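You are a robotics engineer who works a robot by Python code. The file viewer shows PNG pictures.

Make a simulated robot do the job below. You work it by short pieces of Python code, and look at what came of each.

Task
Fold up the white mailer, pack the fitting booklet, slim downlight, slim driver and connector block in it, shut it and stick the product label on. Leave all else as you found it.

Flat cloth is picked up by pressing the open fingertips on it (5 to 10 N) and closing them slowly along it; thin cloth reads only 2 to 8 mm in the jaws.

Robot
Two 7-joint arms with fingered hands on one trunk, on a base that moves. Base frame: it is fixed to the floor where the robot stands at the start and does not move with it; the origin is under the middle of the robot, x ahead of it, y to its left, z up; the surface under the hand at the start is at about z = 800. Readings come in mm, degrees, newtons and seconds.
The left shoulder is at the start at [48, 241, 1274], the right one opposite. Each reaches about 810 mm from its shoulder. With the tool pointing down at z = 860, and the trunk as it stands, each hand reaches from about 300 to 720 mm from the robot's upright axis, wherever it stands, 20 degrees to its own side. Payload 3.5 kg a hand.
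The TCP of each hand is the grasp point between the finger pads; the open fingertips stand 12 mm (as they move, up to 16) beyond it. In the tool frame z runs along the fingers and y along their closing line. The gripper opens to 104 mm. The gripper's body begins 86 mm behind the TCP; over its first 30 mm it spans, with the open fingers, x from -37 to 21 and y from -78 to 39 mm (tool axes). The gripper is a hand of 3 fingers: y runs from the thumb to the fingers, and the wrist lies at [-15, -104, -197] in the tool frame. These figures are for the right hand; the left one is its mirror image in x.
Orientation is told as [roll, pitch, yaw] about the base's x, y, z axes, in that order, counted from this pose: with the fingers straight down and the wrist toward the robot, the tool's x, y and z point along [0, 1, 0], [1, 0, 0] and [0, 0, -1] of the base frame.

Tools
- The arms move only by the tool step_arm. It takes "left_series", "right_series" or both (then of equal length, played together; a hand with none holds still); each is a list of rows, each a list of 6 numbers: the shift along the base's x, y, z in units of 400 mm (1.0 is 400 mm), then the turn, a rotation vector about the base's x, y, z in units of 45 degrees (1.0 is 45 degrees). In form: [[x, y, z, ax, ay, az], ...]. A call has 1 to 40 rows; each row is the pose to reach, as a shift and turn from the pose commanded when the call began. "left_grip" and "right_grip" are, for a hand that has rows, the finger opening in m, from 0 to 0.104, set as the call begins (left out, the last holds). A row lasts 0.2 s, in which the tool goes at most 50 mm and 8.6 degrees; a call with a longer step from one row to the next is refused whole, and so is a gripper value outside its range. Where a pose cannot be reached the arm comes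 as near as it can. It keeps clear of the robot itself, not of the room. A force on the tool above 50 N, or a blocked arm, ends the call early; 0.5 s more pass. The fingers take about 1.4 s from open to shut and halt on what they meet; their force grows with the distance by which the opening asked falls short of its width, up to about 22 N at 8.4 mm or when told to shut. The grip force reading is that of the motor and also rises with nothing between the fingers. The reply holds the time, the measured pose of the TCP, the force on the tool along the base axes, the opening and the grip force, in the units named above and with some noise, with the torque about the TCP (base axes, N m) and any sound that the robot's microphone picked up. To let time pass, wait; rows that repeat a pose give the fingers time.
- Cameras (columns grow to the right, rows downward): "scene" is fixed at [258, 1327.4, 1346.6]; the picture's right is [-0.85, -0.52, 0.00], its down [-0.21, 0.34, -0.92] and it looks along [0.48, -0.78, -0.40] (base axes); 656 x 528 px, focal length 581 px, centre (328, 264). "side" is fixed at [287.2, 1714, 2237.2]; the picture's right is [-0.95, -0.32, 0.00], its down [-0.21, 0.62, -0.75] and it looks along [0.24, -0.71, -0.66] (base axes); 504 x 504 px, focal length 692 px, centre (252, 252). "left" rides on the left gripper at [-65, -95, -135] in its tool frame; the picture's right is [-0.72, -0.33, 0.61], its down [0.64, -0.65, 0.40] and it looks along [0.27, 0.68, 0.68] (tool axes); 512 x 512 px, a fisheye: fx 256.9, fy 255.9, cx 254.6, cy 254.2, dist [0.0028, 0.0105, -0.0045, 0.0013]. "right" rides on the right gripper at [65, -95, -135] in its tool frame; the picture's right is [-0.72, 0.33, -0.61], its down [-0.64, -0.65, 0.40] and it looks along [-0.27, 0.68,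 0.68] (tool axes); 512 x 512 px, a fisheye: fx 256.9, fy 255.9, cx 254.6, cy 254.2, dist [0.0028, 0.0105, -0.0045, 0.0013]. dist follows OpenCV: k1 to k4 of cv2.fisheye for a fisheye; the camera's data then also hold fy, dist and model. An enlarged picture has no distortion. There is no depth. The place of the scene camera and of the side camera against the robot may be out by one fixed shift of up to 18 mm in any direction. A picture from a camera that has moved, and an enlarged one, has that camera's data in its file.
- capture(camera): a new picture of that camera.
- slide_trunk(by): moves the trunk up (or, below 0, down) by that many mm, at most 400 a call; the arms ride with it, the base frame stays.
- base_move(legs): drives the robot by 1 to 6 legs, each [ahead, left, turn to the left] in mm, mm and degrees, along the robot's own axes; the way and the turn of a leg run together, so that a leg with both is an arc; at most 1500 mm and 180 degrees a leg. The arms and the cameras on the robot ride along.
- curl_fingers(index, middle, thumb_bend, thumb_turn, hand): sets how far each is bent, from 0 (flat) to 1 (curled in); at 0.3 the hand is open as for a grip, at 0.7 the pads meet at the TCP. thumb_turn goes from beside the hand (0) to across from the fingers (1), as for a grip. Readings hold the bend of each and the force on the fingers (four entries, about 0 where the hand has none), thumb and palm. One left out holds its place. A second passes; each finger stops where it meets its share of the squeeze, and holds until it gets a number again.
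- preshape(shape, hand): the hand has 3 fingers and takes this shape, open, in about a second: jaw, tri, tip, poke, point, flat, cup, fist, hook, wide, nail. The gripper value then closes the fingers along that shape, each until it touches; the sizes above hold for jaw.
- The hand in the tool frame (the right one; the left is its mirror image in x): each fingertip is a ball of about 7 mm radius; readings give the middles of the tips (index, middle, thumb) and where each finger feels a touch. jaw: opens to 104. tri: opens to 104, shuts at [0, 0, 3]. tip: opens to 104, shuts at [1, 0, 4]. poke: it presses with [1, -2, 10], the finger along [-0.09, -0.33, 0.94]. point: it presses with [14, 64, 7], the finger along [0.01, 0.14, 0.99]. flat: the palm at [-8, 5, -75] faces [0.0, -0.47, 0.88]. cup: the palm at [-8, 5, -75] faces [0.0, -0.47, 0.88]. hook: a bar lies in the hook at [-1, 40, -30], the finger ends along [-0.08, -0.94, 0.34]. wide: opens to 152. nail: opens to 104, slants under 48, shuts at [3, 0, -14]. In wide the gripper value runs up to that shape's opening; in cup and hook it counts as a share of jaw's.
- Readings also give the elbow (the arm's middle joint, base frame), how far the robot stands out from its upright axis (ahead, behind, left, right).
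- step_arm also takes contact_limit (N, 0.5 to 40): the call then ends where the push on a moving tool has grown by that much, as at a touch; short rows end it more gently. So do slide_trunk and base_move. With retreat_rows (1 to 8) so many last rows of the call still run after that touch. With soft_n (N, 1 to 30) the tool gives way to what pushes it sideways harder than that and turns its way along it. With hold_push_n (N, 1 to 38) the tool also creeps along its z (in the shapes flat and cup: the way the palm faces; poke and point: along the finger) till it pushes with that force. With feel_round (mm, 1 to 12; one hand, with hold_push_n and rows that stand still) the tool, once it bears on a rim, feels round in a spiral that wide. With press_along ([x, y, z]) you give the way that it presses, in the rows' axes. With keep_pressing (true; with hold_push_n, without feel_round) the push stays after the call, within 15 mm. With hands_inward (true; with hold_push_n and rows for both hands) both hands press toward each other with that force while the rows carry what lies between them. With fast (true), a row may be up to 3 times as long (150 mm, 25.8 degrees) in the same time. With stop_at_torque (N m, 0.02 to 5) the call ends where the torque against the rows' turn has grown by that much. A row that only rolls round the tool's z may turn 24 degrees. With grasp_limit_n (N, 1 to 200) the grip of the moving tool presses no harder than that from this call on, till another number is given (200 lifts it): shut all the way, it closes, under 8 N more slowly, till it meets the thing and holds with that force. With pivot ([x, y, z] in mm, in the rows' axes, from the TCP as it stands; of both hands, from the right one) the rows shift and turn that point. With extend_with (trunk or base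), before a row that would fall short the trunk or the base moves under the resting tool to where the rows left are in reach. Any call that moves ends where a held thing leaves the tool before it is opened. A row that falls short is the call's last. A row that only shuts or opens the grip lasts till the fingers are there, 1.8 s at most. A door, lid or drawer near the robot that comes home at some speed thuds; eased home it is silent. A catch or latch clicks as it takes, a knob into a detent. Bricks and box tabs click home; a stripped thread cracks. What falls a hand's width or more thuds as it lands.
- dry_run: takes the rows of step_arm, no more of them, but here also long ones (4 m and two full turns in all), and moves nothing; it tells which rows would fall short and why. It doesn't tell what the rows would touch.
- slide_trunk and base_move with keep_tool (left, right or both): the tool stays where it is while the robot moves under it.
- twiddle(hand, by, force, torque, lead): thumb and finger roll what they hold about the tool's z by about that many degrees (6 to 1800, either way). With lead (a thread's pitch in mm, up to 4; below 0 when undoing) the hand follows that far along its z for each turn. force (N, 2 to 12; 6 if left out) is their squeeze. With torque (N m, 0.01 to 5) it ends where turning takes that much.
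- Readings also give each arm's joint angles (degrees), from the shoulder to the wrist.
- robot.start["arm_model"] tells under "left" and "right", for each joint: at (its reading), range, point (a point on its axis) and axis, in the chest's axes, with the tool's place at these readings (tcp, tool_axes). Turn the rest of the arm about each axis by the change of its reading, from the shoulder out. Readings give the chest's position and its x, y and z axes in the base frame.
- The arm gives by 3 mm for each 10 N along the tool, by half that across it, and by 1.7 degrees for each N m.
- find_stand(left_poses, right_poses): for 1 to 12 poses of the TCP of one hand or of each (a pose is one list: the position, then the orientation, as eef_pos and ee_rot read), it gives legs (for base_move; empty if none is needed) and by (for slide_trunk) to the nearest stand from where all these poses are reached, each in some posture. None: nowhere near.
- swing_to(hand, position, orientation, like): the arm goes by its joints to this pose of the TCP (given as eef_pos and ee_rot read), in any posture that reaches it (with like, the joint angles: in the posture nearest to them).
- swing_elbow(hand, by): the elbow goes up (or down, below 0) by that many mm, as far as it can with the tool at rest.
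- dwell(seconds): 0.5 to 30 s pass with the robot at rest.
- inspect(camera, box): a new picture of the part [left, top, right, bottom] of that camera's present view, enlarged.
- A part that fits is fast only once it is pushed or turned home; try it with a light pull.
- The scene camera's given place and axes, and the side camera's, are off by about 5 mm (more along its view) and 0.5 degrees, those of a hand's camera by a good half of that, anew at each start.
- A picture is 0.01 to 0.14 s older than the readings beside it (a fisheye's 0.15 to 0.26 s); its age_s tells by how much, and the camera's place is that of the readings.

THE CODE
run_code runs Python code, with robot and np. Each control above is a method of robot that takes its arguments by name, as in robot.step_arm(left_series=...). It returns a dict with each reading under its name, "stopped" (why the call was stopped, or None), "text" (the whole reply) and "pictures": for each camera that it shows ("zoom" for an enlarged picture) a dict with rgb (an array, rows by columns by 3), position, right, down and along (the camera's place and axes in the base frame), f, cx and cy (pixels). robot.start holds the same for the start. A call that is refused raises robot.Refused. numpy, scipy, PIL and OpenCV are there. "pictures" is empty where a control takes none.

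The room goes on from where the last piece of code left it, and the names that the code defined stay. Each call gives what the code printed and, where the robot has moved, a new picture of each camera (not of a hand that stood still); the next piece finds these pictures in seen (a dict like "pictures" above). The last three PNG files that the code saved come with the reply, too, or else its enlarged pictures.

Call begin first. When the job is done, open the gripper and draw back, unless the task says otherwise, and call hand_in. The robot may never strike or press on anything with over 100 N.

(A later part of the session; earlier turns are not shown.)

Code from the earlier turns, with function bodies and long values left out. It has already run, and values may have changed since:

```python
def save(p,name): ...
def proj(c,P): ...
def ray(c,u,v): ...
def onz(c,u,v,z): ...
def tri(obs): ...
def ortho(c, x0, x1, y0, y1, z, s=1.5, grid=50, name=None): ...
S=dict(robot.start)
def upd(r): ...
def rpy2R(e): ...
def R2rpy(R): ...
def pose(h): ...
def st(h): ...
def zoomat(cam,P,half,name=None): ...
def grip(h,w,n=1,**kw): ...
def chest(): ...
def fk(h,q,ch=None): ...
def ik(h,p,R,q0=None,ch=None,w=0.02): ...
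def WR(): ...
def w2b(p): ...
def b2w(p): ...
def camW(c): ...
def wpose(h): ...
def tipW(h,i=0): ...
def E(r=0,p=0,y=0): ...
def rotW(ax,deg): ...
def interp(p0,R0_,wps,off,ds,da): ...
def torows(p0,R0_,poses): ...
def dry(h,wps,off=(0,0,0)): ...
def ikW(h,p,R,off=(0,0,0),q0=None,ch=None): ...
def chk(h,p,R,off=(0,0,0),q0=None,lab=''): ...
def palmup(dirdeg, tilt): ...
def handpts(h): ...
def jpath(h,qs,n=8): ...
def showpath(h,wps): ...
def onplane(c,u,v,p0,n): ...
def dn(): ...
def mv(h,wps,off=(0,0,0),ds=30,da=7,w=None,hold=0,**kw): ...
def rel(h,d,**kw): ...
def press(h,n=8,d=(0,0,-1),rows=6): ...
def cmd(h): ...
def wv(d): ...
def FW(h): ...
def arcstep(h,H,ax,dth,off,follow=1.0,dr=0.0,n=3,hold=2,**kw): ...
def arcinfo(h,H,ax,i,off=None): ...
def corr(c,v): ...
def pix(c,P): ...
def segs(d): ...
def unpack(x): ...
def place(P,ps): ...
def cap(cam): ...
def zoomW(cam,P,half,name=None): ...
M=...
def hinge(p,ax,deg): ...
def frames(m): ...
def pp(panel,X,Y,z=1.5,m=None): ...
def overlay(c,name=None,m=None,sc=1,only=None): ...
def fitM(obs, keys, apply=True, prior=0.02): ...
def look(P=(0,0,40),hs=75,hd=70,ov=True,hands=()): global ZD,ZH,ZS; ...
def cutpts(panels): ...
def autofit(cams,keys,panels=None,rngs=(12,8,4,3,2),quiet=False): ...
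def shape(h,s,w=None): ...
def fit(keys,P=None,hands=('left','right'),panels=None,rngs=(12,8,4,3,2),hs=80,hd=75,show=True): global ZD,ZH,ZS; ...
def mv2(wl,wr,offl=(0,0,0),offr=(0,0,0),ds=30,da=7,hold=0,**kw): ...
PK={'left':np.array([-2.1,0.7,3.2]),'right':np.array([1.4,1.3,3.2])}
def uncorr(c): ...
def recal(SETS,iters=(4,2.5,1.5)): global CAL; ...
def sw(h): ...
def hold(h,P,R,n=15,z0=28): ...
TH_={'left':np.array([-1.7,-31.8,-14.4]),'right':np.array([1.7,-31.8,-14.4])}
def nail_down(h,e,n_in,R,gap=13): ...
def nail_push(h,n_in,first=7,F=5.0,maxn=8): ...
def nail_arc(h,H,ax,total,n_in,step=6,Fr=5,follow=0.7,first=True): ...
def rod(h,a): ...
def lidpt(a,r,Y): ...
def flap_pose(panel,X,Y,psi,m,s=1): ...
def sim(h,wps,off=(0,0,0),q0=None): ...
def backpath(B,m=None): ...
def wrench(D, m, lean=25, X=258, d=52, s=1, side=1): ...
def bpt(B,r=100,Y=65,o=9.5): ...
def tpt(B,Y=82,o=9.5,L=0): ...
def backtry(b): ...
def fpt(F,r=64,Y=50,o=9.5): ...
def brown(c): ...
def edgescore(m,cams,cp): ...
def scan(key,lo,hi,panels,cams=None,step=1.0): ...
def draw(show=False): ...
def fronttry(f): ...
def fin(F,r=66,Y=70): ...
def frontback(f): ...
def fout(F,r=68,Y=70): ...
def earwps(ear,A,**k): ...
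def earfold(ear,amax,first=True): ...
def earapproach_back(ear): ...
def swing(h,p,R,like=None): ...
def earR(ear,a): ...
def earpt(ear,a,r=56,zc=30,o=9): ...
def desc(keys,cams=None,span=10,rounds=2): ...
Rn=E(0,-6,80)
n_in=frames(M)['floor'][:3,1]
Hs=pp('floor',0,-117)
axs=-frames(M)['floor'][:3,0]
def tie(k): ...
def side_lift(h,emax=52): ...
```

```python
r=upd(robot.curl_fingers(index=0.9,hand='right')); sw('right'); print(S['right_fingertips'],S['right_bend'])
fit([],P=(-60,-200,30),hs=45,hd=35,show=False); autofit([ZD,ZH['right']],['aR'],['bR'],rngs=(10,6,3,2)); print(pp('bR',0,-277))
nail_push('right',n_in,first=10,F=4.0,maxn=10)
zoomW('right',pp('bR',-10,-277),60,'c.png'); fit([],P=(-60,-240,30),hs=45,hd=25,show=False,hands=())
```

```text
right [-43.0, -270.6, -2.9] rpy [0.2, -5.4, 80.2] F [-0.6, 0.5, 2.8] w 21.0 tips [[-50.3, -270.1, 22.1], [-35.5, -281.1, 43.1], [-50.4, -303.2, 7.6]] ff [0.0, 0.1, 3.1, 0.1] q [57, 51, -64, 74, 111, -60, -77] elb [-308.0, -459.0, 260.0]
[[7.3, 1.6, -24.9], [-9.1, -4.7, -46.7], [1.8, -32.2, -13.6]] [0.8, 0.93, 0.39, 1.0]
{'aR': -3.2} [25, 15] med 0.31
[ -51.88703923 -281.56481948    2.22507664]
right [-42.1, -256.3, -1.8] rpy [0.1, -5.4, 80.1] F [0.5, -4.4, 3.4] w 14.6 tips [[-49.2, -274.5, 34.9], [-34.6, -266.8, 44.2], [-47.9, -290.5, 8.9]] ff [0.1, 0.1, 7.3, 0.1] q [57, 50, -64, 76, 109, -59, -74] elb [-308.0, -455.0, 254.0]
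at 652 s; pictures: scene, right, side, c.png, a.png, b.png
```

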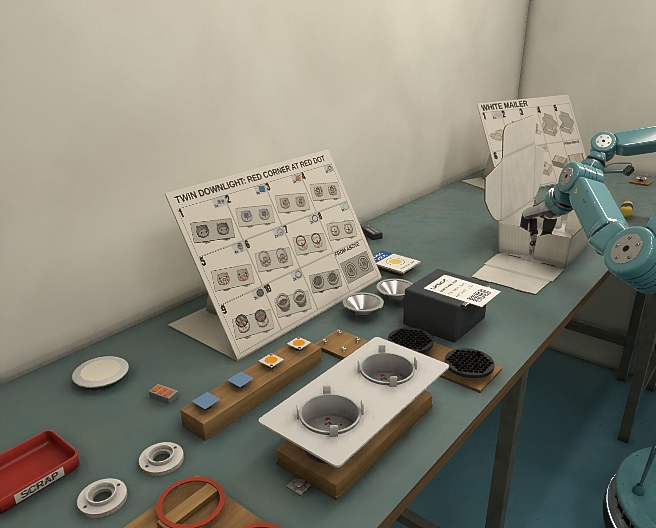

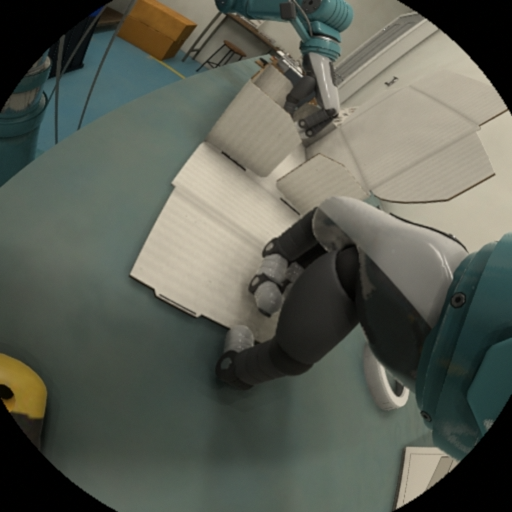

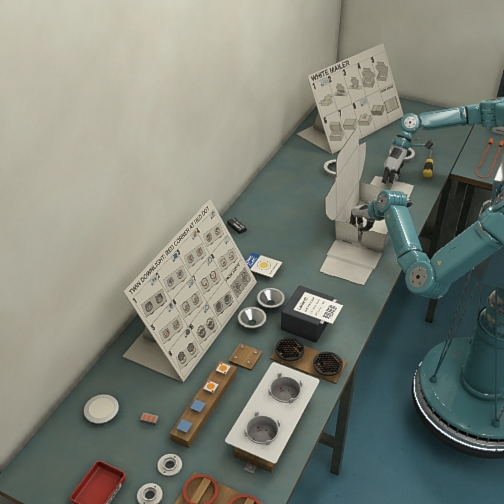

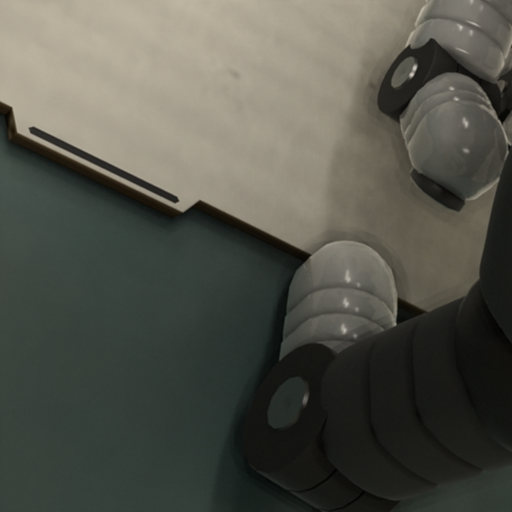

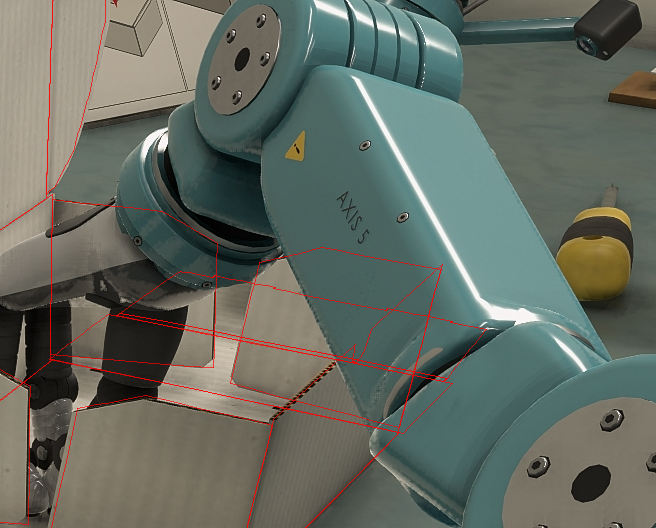

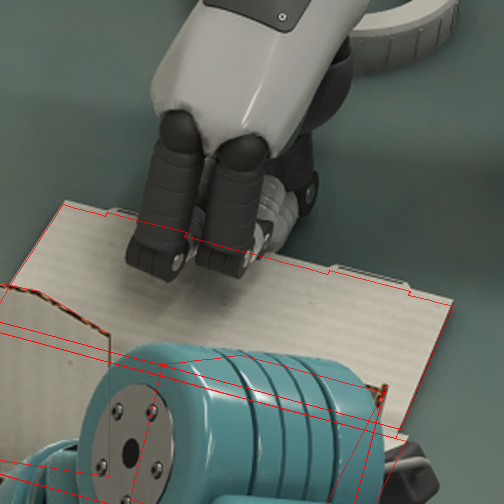

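```python
M.update(SR=0,aR=0,bR=0)
press('left',26,rows=8); sw('left')
def roll_lift(h,amax=60,Fr=8):
    s=1 if h=='left' else -1; f=frames(M)['floor']; H=pp('floor',0,197.5*s); ax=s*f[:3,0]; n_in=-s*f[:3,1]
    for k in range(3):
        fr=-FW(h)@n_in; rel(h,n_in*float(np.clip(0.3+(Fr-fr)*0.3,-0.5,1.3))+[0,0,3.0],ds=1,hold=2); fr,_=arcinfo(h,H,ax,2)
    if fr<1.5: print('lost'); return False
    a=6
    while a<amax:
        arcstep(h,H,ax,5,TH_[h]+np.array([0,7,5.]),follow=1.0 if a<40 else 0.8,dr=float(np.clip((fr-Fr)*0.3,-1.5,1.0)),n=3,hold=2); a+=5
        fr,_=arcinfo(h,H,ax,2)
        if S[h+'_finger forces'][4]<0.3: print('lost'); return False
    return True
rel('right',n_in*1.2+[0,0,-0.5],hold=2); sw('right')
ok=roll_lift('right'); sw('right')
M.update(SR=0,aR=30,bR=30)
fit([],P=(-60,-150,60),hs=65,hd=60,show=True)
```

```text
left [-47.1, 60.5, 13.8] rpy [-0.3, -1.0, -22.2] F [-3.8, 3.0, 26.9] w 0.0 tips [[-49.6, 54.5, 11.0], [-41.8, 69.1, 11.0], [-48.1, 63.6, 12.8]] ff [0.0, 0.0, 0.0, 0.1] q [37, 20, -48, 104, 18, -75, 30] elb [-320.0, 324.0, 141.0]
right [-43.7, -255.3, -3.1] rpy [0.0, -5.4, 80.1] F [1.6, -5.2, 4.0] w 14.8 tips [[-50.8, -273.5, 33.6], [-36.2, -265.8, 43.0], [-49.5, -289.4, 7.6]] ff [0.1, 0.0, 9.1, 0.0] q [57, 50, -64, 76, 109, -59, -74] elb [-308.0, -455.0, 254.0]
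tip [ -50.2 -289.9    8.3] r 88.1 elev 4 Fr 5.3 Ft 1.0 Fa -1.4 ff [0.1, 0.1, 0.0, 0.1, 6.3, 0.0]
tip [ -50.  -289.     8.8] r 87.2 elev 5 Fr 6.7 Ft -0.2 Fa -0.3 ff [0.0, 0.0, 0.0, 0.1, 6.9, 0.0]
tip [ -50.5 -289.7   13.2] r 88.5 elev 8 Fr 6.8 Ft -0.8 Fa -0.7 ff [0.0, 0.0, 0.1, 0.0, 7.3, 0.0]
tip [ -51.3 -288.3   20.3] r 88.3 elev 12 Fr 7.3 Ft -0.5 Fa -0.3 ff [0.0, 0.0, 0.0, 0.1, 7.6, 0.0]
tip [ -51.8 -286.4   28.8] r 88.6 elev 18 Fr 6.2 Ft -1.4 Fa -1.5 ff [0.0, 0.0, 0.1, 0.0, 7.7, 0.1]
tip [ -51.  -283.3   35. ] r 87.9 elev 22 Fr 9.7 Ft -0.8 Fa -0.8 ff [0.0, 0.0, 0.0, 0.0, 9.0, 0.1]
tip [ -50.8 -281.5   41.7] r 89.0 elev 27 Fr 5.5 Ft -0.9 Fa 0.2 ff [0.0, 0.1, 0.0, 0.1, 6.6, 0.1]
tip [ -50.6 -277.2   47.2] r 87.9 elev 31 Fr 8.3 Ft -1.4 Fa 0.5 ff [0.0, 0.0, 0.1, 0.0, 8.4, 0.0]
tip [ -49.7 -272.5   54.6] r 88.2 elev 37 Fr 7.3 Ft -2.3 Fa -1.1 ff [0.1, 0.1, 0.1, 0.0, 6.8, 0.0]
tip [ -50.5 -265.5   59.2] r 85.8 elev 42 Fr 7.7 Ft -2.5 Fa -0.6 ff [0.0, 0.1, 0.1, 0.1, 8.2, 0.1]
tip [ -50.1 -261.1   64.4] r 86.3 elev 47 Fr 9.9 Ft -2.7 Fa 0.0 ff [0.0, 0.0, 0.1, 0.0, 9.3, 0.0]
tip [ -51.2 -253.8   69. ] r 85.0 elev 53 Fr 7.2 Ft -2.2 Fa -1.2 ff [0.1, 0.1, 0.1, 0.0, 7.1, 0.0]
tip [ -51.4 -250.8   73.4] r 86.9 elev 56 Fr 9.6 Ft -1.6 Fa -1.2 ff [0.0, 0.0, 0.1, 0.0, 9.1, 0.0]
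tip [ -52.7 -243.    78.5] r 87.2 elev 62 Fr 8.3 Ft -1.7 Fa -0.3 ff [0.0, 0.0, 0.0, 0.0, 7.5, 0.1]
right [-45.6, -227.4, 44.8] rpy [-12.0, 44.2, 75.7] F [0.4, -5.4, 6.5] w 17.2 tips [[-53.5, -210.6, 82.0], [-39.0, -198.3, 82.2], [-52.7, -243.0, 78.5]] ff [0.0, 0.0, 7.5, 0.1] q [79, 33, -86, 91, 62, -86, -24] elb [-223.0, -381.0, 296.0]
at 670 s; pictures: scene, right, side, a.png, b.png, c.png
```

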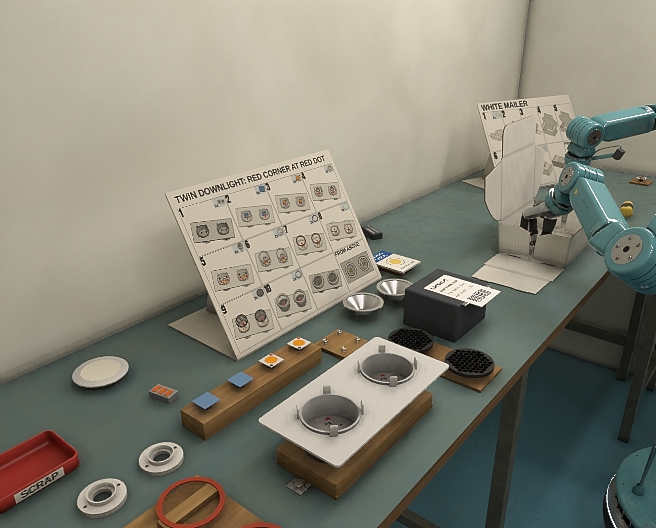

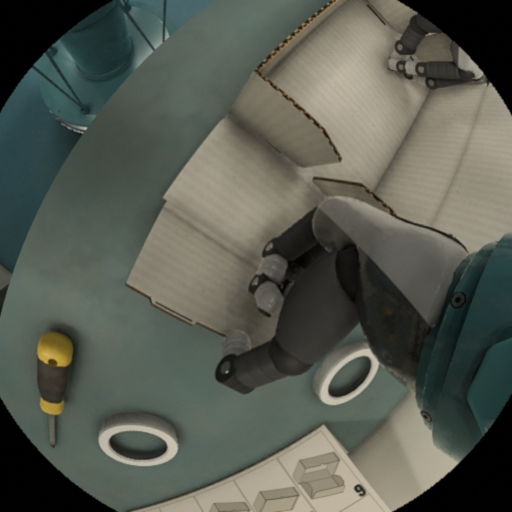

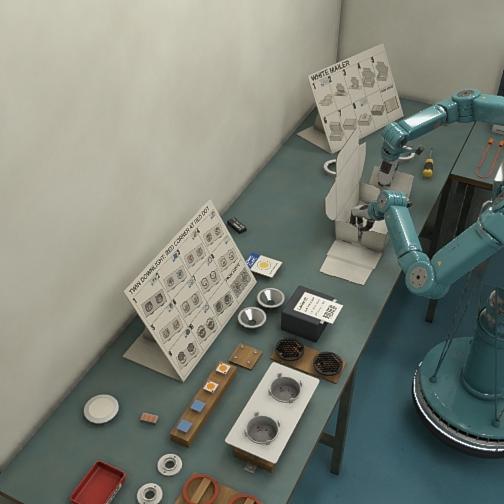

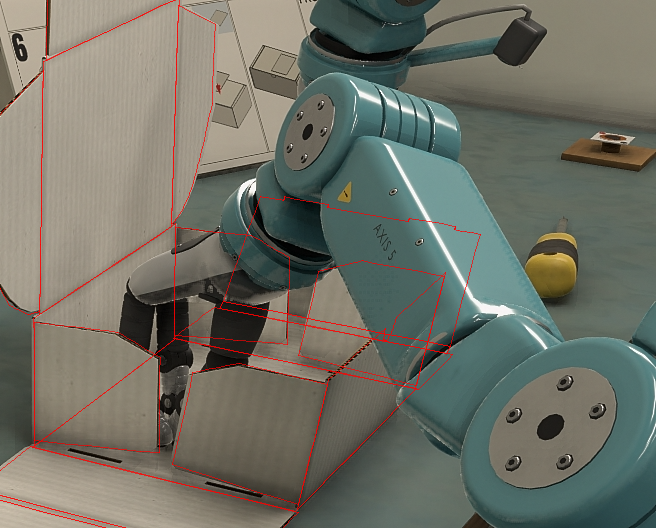

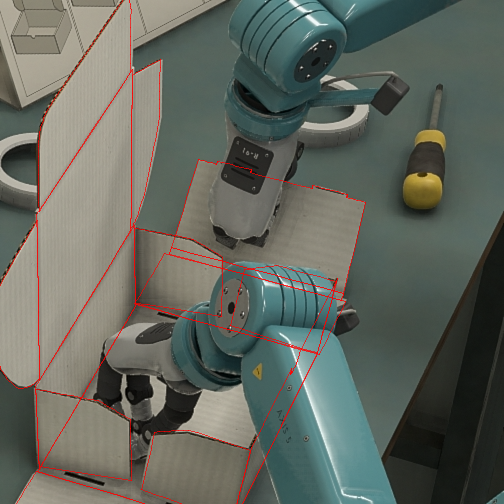

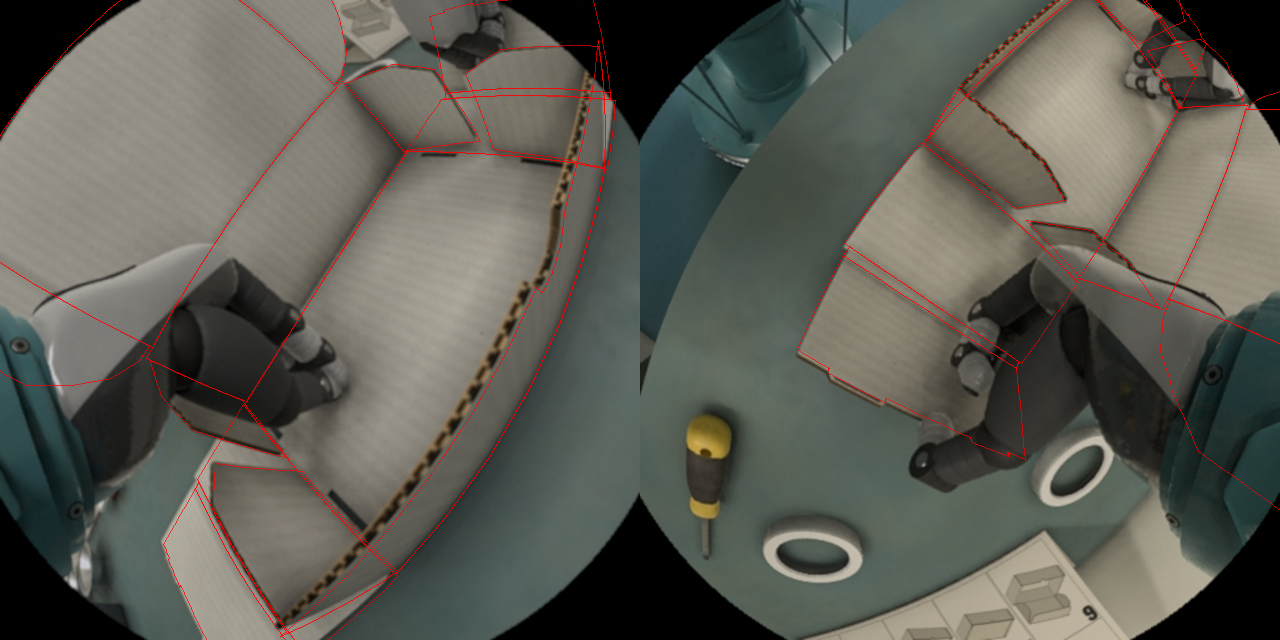

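```python
def roll_release(h,back=30):
    s=1 if h=='left' else -1; f=frames(M)['floor']; H=pp('floor',0,197.5*s); ax=s*f[:3,0]; n_in=-s*f[:3,1]
    upd(robot.dwell(seconds=2))
    for k in range(int(back/10)):
        arcstep(h,H,ax,-10,TH_[h]+np.array([0,7,5.]),follow=0.95,dr=0.4,n=4,hold=1); arcinfo(h,H,ax,2)
    v=tipW(h,2)-H; v-=ax*(v@ax); v/=np.linalg.norm(v)
    rel(h,v*10,ds=2); rel(h,v*18+[0,0,10])
roll_release('right',30)
M.update(aR=12,bR=12)
fit([],P=(-60,-200,30),hs=45,hd=45,show=False); autofit([ZD,ZH['right']],['aR'],['bR'],rngs=(14,10,6,3,2)); 
def eq(n):
    t=(M['a'+n]+M['b'+n])/2; M['a'+n]=M['b'+n]=t
eq('R'); print(M['aR']*2,pp('bR',0,-277)); draw(True)
```

```text
tip [ -49.9 -254.7   70.6] r 86.9 elev 53 Fr 7.9 Ft -0.7 Fa 0.3 ff [0.0, 0.0, 0.0, 0.0, 7.0, 0.0]
tip [ -52.2 -265.8   60.6] r 86.9 elev 43 Fr 8.9 Ft -0.6 Fa -0.1 ff [0.0, 0.1, 0.1, 0.0, 8.2, 0.0]
tip [ -51.6 -275.5   49.2] r 87.6 elev 33 Fr 6.4 Ft -0.2 Fa 0.8 ff [0.1, 0.0, 0.0, 0.0, 6.9, 0.0]
{'aR': 14.8} [23, 16] med 0.23
26.82779858580095 [ -52.06512001 -273.2270618    37.30749699]
at 678 s; pictures: scene, right, side, a.png, b.png, c.png
```

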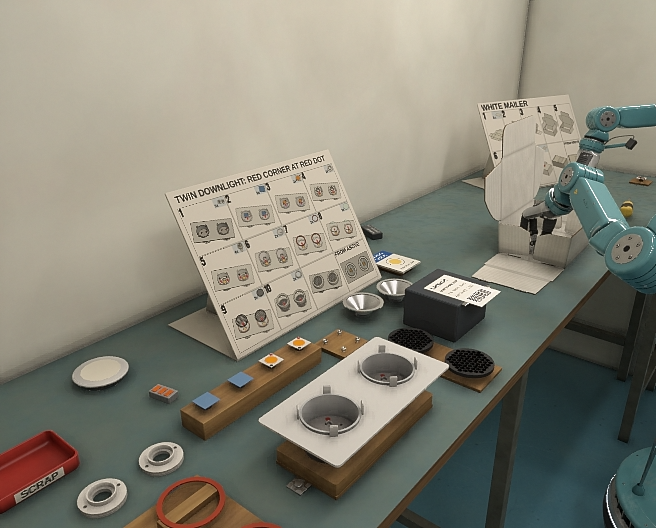

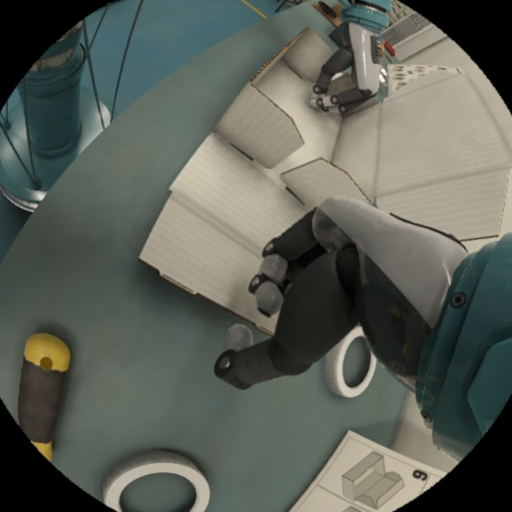

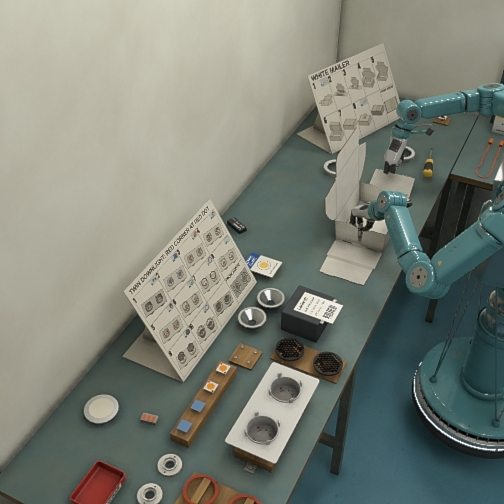

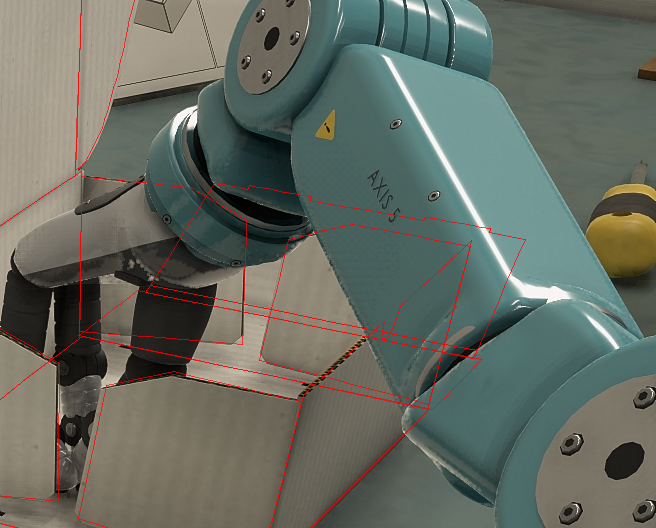

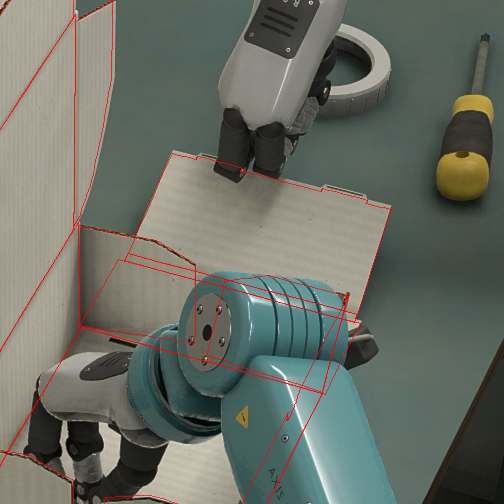

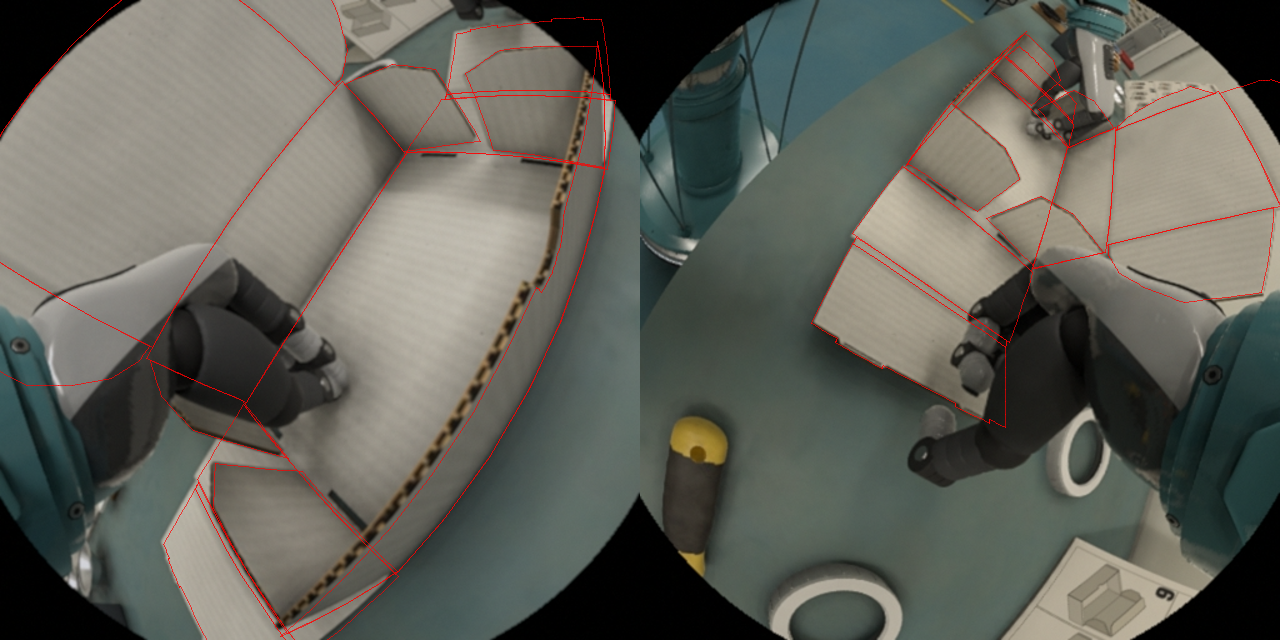

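```python
press('left',20,rows=6)
def sidept(n,Sa,ph,r,o=9,X=0):
    s=1 if n=='L' else -1
    return pp('b'+n,X,s*(201+r),1.5-o,dict(M,**{'S'+n:Sa,'a'+n:ph/2,'b'+n:ph/2}))
def sideR(h,roll=54): 
    s=1 if h=='left' else -1; return rotW([0,0,1],-s*22)@rod(h,roll)
h='right'; n='R'; s=-1
rel(h,[0,-10,45]); shape(h,'poke')
sim(h,[([-52,-300,60],sideR(h)),([-52,-290,14],sideR(h)),(sidept(n,0,30,60),sideR(h)),(sidept(n,45,45,45),sideR(h)),(sidept(n,90,45,55),sideR(h)),(sidept(n,90,115,55),sideR(h,42))],PK[h])
mv(h,[([-52,-300,85],sideR(h))],off=PK[h]); mv(h,[([-52,-298,30],None),([-52,-290,14],None)],off=PK[h],ds=8,contact_limit=3); sw(h)
mv(h,[(sidept(n,0,30,62),sideR(h))],off=PK[h],ds=4,contact_limit=4); sw(h)
for seq in([(8,42,54),(18,45,48),(30,45,44)],[(42,45,44),(54,45,44),(66,45,44)]):
    mv(h,[(sidept(n,*a),sideR(h)) for a in seq],off=PK[h],ds=7,hold=2); arcinfo(h,Hs,axs,0)
M.update(SR=66,aR=22,bR=22); fit([],P=(-60,-150,60),hs=65,hd=60,show=True)
```

```text
[ -52 -300   60] [54.  0. 22.] err 0.0 0.0 q [ 47.  57. -52.  66. 137. -62. -29.] elb [-349. -483.  257.] wr [ -86. -499.  165.]
[ -52 -290   14] [54.  0. 22.] err 0.0 0.0 q [ 45.  52. -53.  58. 137. -62. -35.] elb [-339. -463.  234.] wr [ -86. -489.  119.]
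[ -52. -262.   25.] [54.  0. 22.] err 0.0 0.0 q [ 44.  53. -54.  66. 136. -56. -30.] elb [-344. -468.  237.] wr [ -86. -461.  130.]
[ -54. -188.  107.] [54.  0. 22.] err 0.0 0.0 q [ 52.  59. -58.  90. 127. -44.  -7.] elb [-343. -486.  269.] wr [ -88. -387.  212.]
[-56. -87. 130.] [54.  0. 22.] err 0.0 0.0 q [ 60.  51. -68. 100. 108. -33.  17.] elb [-305. -461.  268.] wr [ -90. -286.  235.]
[-57. -63.  67.] [42.  0. 22.] err 0.0 0.0 q [ 60.  46. -73.  99.  81. -31.  33.] elb [-290. -437.  252.] wr [-100. -238.  205.]
right [-52.1, -293.1, 14.1] rpy [54.2, -0.3, 22.0] F [-0.1, 0.7, 0.5] w 0.2 tips [[-53.6, -289.6, 13.2], [-39.7, -334.6, 34.3], [-43.7, -321.5, 43.1]] ff [0.0, 0.1, 0.0, 0.0] q [47, 52, -57, 57, 141, -61, -37] elb [-336.0, -465.0, 236.0]
right [-55.1, -266.5, 27.5] rpy [54.0, 0.1, 21.9] F [0.1, -0.7, 0.0] w 0.2 tips [[-56.6, -263.0, 26.6], [-42.6, -307.8, 47.9], [-46.6, -294.7, 56.6]] ff [0.5, 0.1, 0.0, 0.0] q [46, 54, -58, 67, 139, -55, -32] elb [-341.0, -473.0, 245.0]
tip [ -62.6 -216.5   90.3] r 129.8 elev 43 Fr -0.4 Ft -1.0 Fa -0.9 ff [1.1, 0.0, 0.0, 0.0, 0.1, 0.0]
tip [ -63.2 -150.7  127.5] r 129.3 elev 77 Fr 1.3 Ft -0.8 Fa 0.4 ff [1.4, 0.1, 0.0, 0.1, 0.0, 0.1]
at 697 s; pictures: scene, right, side, a.png, b.png, c.png
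```

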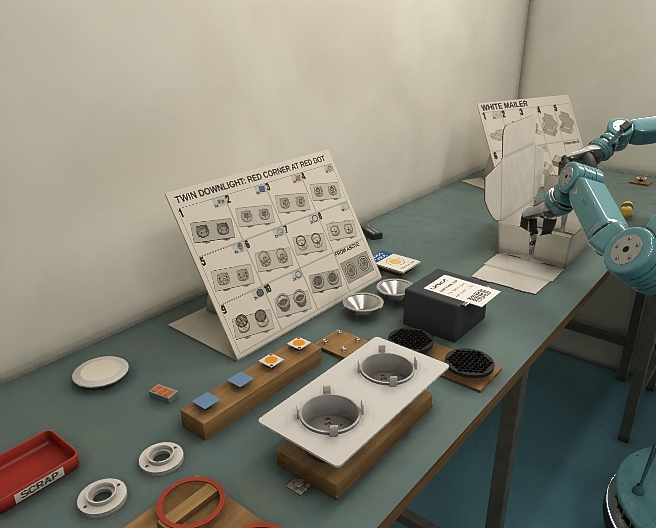

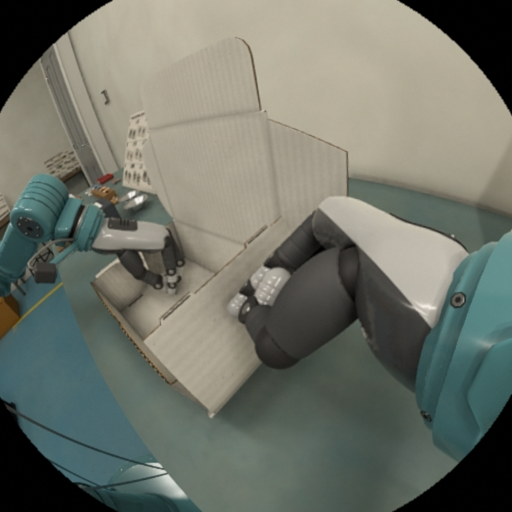

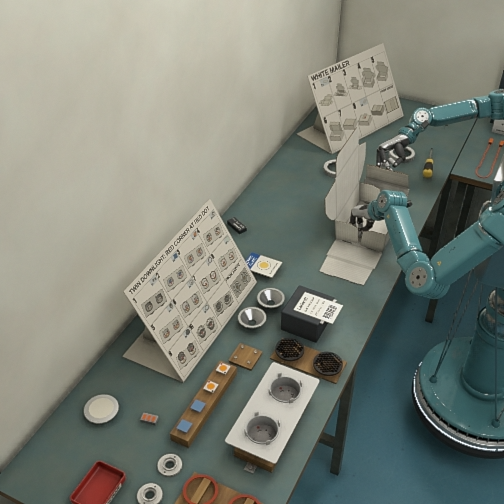

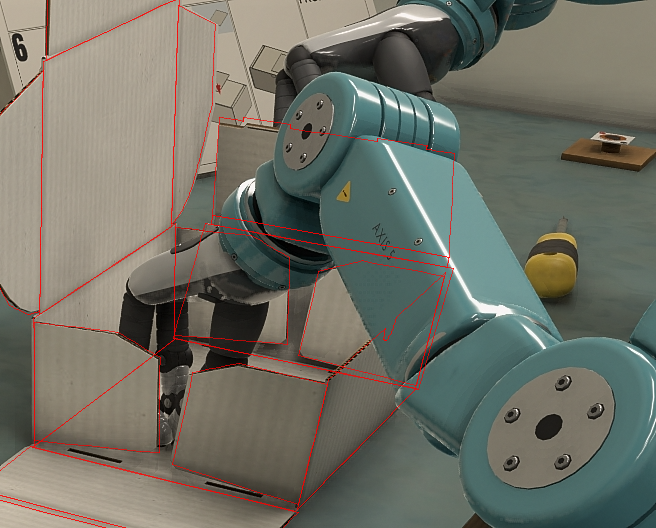

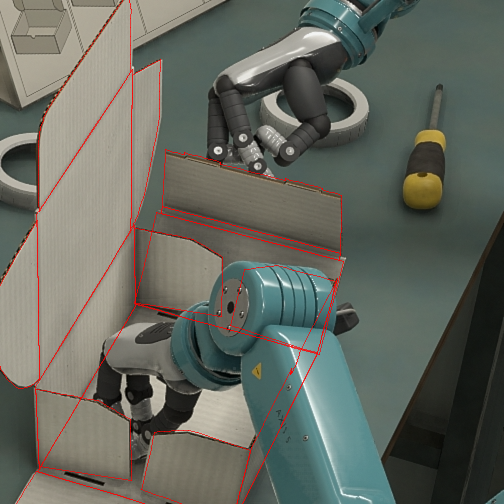

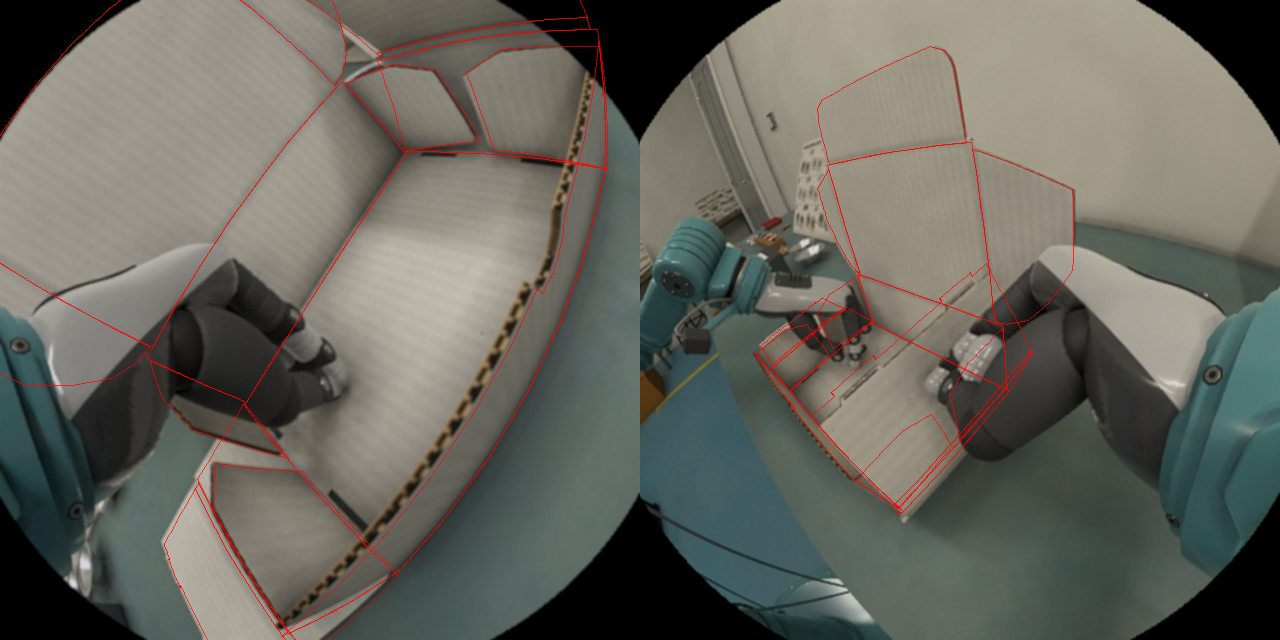

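```python
for seq in([(78,48,46,54),(89,52,50,54),(90,66,54,52)],[(90,80,55,50),(90,92,55,47)],[(90,103,55,44),(90,114,55,42)]):
    mv(h,[(sidept(n,*a[:3]),sideR(h,a[3])) for a in seq],off=PK[h],ds=7,hold=2); arcinfo(h,Hs,axs,0); print(FW(h).round(1))
M.update(SR=88,aR=56,bR=56); fit([],P=(-60,-100,60),hs=65,hd=60,show=True)
```

```text
tip [-67.4 -79.2 120.5] r 126.5 elev 70 Fr 0.5 Ft -2.0 Fa 0.1 ff [1.8, 0.0, 0.0, 0.1, 0.0, 0.1]
[-0.1 -1.7  1.2]
tip [-67.2 -66.8  96.5] r 109.8 elev 60 Fr 1.2 Ft -1.3 Fa 0.8 ff [1.7, 0.1, 0.0, 0.1, 0.0, 0.0]
[-0.7 -0.5  1.7]
tip [-66.5 -66.5  74.2] r 91.4 elev 53 Fr 2.6 Ft -1.4 Fa 0.3 ff [2.2, 0.0, 0.0, 0.1, 0.0, 0.0]
[-0.3  0.5  2.9]
at 704 s; pictures: scene, right, side, a.png, b.png, c.png
```

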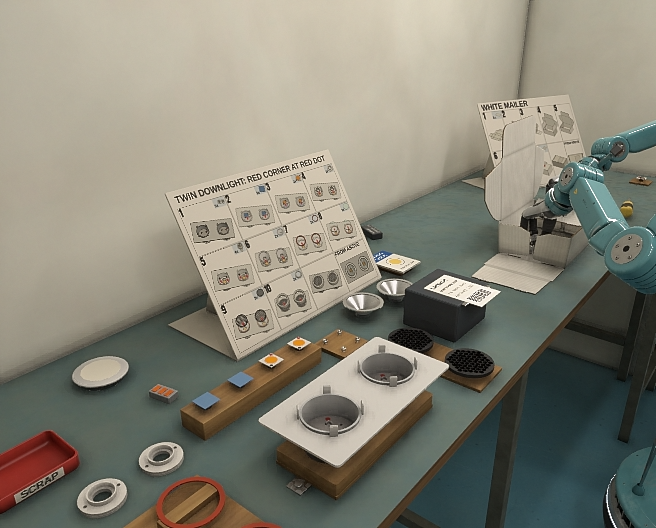

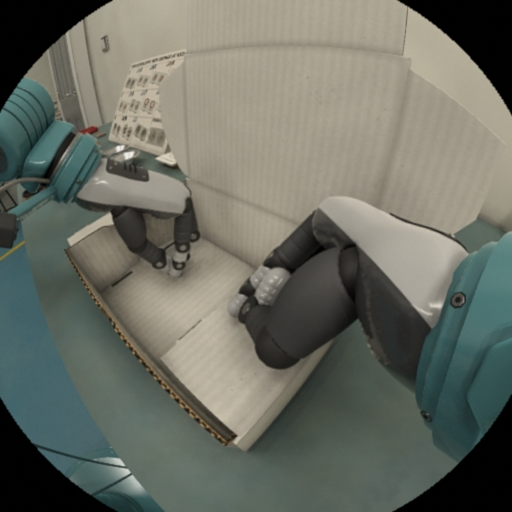

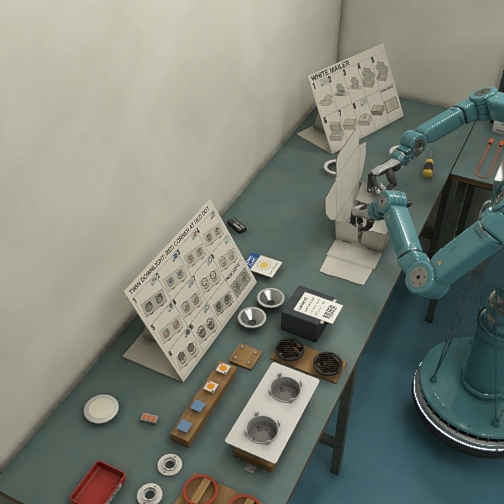

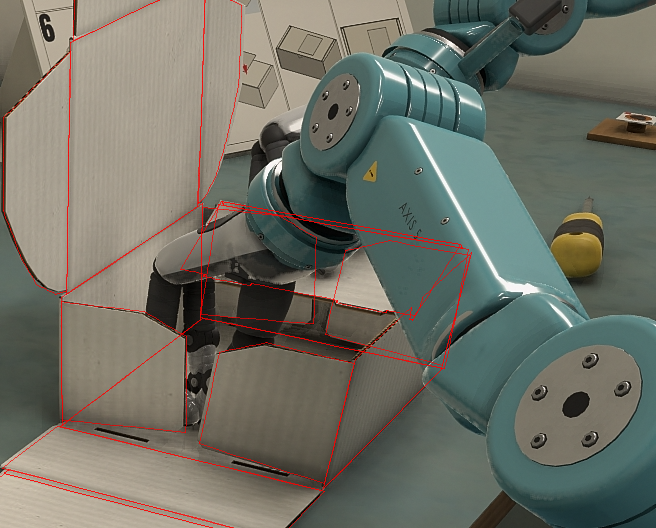

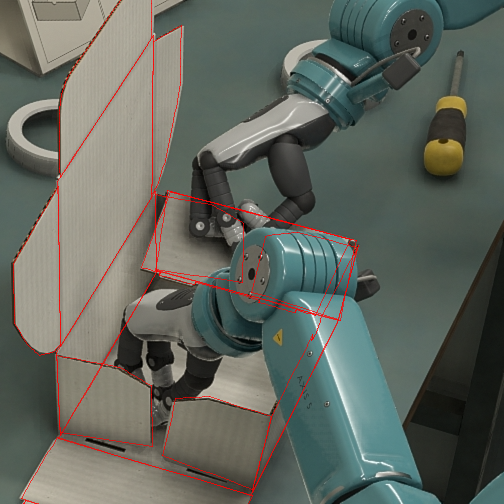

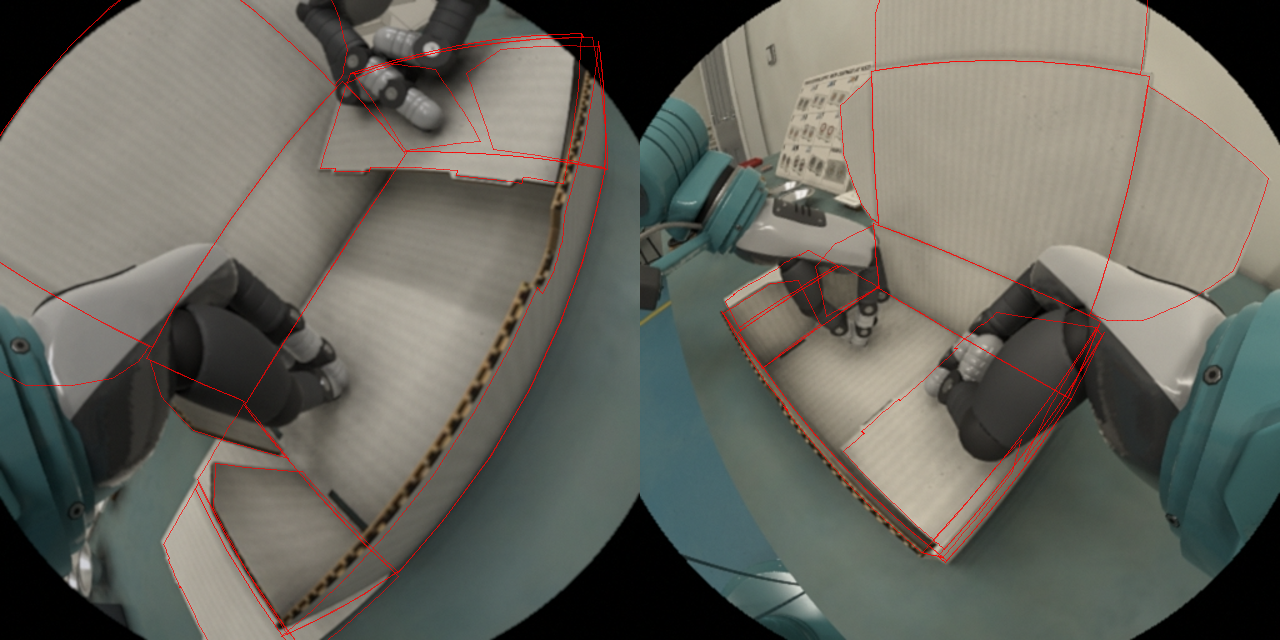

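```python
print(M)
print(wpose('left'),wpose('right'))
print(FW('left'),FW('right'))
```

```text
{'x': np.float64(-57.801574873849646), 'y': np.float64(-4.645749021125915), 'yaw': np.float64(1.223557533016952), 'F': 86.5, 'B': np.float64(82.81780075345205), 'eFL': 92.5, 'eFR': 91.0, 'eBL': 93.5, 'eBR': 88.75, 'SL': 0.0, 'SR': 88, 'aL': 0.0, 'aR': 56, 'bL': 0.0, 'bR': 56, 'L': np.float64(1.260341765579297), 'DL': np.float64(-7.686984449092432), 'DR': 0, 'T': 0}
(array([-46.87922387,  59.59084132,  13.7       ]), array([[ 0.37629531,  0.92641433,  0.01258318],
       [ 0.92648499, -0.37617785, -0.01076066],
       [-0.00523532,  0.01570732, -0.99986293]])) (array([-57.94315742, -65.52366373,  70.5       ]), array([[-0.27293394,  0.92848017, -0.25185638],
       [ 0.68869733,  0.37136557,  0.62272273],
       [ 0.6717165 , -0.00349065, -0.74080008]]))
[-2.02732405  0.84258958 20.3       ] [-0.26355207  0.46961719  2.9       ]
at 704 s; pictures: none, as the robot has not moved
```

```python
fit([],P=(-55,-40,40),hs=60,hd=60)
print(S.keys())
```

```text
dict_keys(['stopped', 'text', 'time', 'left_eef_pos', 'left_ee_rot', 'left_ft_force', 'left_wrist_torque', 'left_grip_width', 'left_gripper_force', 'left_shape', 'left_bend', 'left_finger forces', 'left_fingertips', 'left_joint angles', 'left_elbow', 'right_eef_pos', 'right_ee_rot', 'right_ft_force', 'right_wrist_torque', 'right_grip_width', 'right_gripper_force', 'right_shape', 'right_bend', 'right_finger forces', 'right_fingertips', 'right_joint angles', 'right_elbow', 'trunk travel left (down, up)', 'robot x, y, heading', 'stands out', 'chest position', 'chest axes', 'pictures', 'arm_model', 'left_mean force', 'right_mean force', "left joints allow a turn about the tool's z of", "right joints allow a turn about the tool's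 z of", 'left hand out of reach, approached as far as the arm can', 'right_touch', 'stopped in row 6 (right hand)', 'right_still pressing with', 'stopped in row 11 (left hand)', 'left_touch', 'stopped in row 12 (left hand)', 'left_still pressing with', 'stopped in row 9 (left hand)', 'stopped in row 7 (right hand)', 'stopped in row 8 (right hand)', 'stopped in row 11 (right hand)', 'stopped in row 8 (left hand)', 'stopped in row 7 (left hand)', 'stopped in row 5 (right hand)', 'stopped in row 6 (left hand)'])
at 704 s; pictures: a.png, b.png, c.png
```

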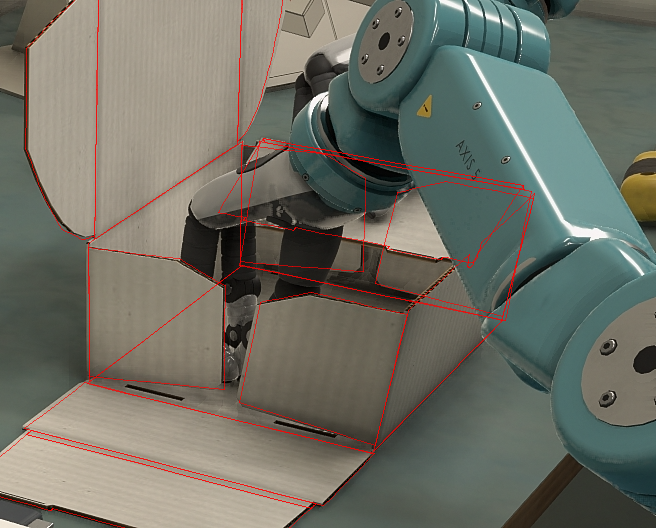

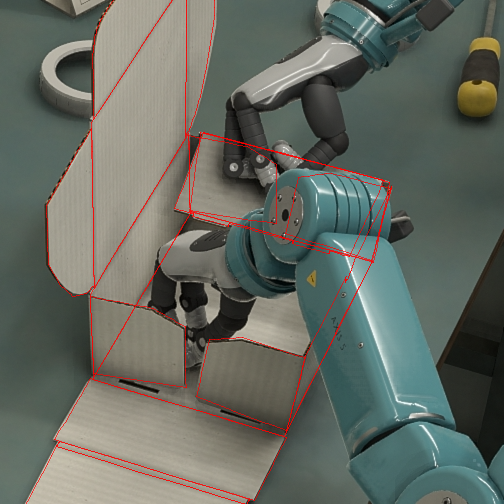

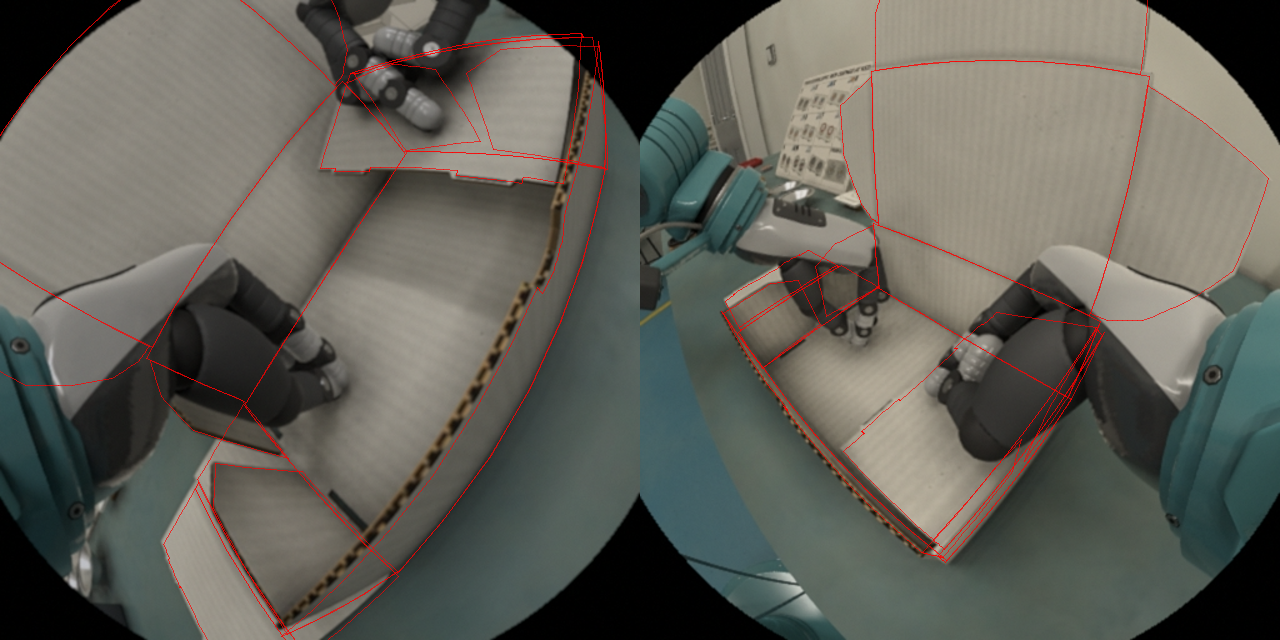

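```python
def sqR(h,t,yaw=90):
    s=1 if h=='left' else -1
    return rotW([0,0,1],M['yaw'])@rotW([1,0,0],-s*t)@E(0,0,-s*yaw)
def foff(h,w):
    return np.array([2.5 if h=='left' else -2.5,w/2+7.3,3.5])
h='right';n='R'
for yaw in (90,75):
    print('yaw',yaw)
    wps=[(sidept(n,45,50,45,25),sqR(h,36,yaw)),(sidept(n,90,66,45),sqR(h,36,yaw)),(sidept(n,90,90,45),sqR(h,36,yaw)),(sidept(n,90,120,45),sqR(h,15,yaw)),(sidept(n,90,150,45),sqR(h,0,yaw)),(sidept(n,90,180,45),sqR(h,0,yaw))]
    sim(h,wps,foff(h,50))
sw('right')
print(S['right_bend'],S['right_fingertips'])
```

```text
yaw 90
[ -54. -200.  109.] [  0. -36.  91.] err 0.0 0.0 q [ 50.  46. -44.  66. 132. -81. -94.] elb [-312. -444.  236.] wr [ -36. -428.  192.]
[-56. -81. 111.] [  0. -36.  91.] err 0.0 0.0 q [ 50.  39. -48.  79. 126. -65. -83.] elb [-298. -413.  216.] wr [ -39. -309.  193.]
[-56. -72.  93.] [  0. -36.  91.] err 0.0 0.0 q [ 49.  37. -49.  76. 125. -65. -86.] elb [-297. -404.  208.] wr [ -39. -300.  175.]
[-56. -73.  68.] [  0. -15.  91.] err 0.0 0.0 q [ 58.  38. -59.  85. 105. -62. -65.] elb [-275. -408.  238.] wr [ -40. -256.  226.]
[-56. -85.  46.] [ 0.  0. 91.] err 0.0 0.0 q [ 64.  37. -66.  87.  92. -66. -52.] elb [-257. -399.  255.] wr [ -41. -221.  247.]
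[ -56. -106.   34.] [ 0.  0. 91.] err 0.0 0.0 q [ 63.  39. -65.  86.  93. -66. -56.] elb [-265. -408.  252.] wr [ -40. -243.  235.]
yaw 75
[ -54. -200.  109.] [ 11. -35.  73.] err 0.0 0.0 q [ 42.  52. -41.  78. 133. -68. -80.] elb [-346. -466.  235.] wr [ -72. -427.  192.]
[-56. -81. 111.] [ 11. -35.  73.] err 0.0 0.0 q [ 45.  44. -48.  89. 123. -52. -67.] elb [-323. -435.  214.] wr [ -75. -309.  194.]
[-56. -72.  93.] [ 11. -35.  73.] err 0.0 0.0 q [ 44.  42. -48.  87. 122. -51. -70.] elb [-323. -426.  206.] wr [ -75. -300.  176.]
[-56. -73.  68.] [  4. -14.  76.] err 0.0 0.0 q [ 54.  43. -58.  95.  96. -52. -44.] elb [-296. -428.  235.] wr [ -76. -256.  226.]
[-56. -85.  46.] [ 0.  0. 76.] err 0.0 0.0 q [ 60.  41. -64.  97.  81. -60. -31.] elb [-275. -418.  248.] wr [ -76. -221.  247.]
[ -56. -106.   34.] [ 0.  0. 76.] err 0.0 0.0 q [ 59.  43. -64.  96.  83. -59. -35.] elb [-285. -427.  247.] wr [ -76. -242.  235.]
right [-57.9, -65.5, 70.5] rpy [42.2, 0.2, 21.8] F [-0.3, 0.5, 2.9] w 0.2 tips [[-66.5, -66.5, 74.2], [-47.4, -102.2, 99.3], [-51.9, -87.7, 105.0]] ff [2.2, 0.0, 0.0, 0.0] q [72, 47, -89, 100, 85, -23, 37] elb [-271.0, -442.0, 289.0]
[0.74, 0.93, 1.0, 1.0] [[4.2, -8.3, -1.2], [-8.8, -3.9, -46.8], [6.3, -2.7, -40.9]]
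at 704 s; pictures: none, as the robot has not moved
```

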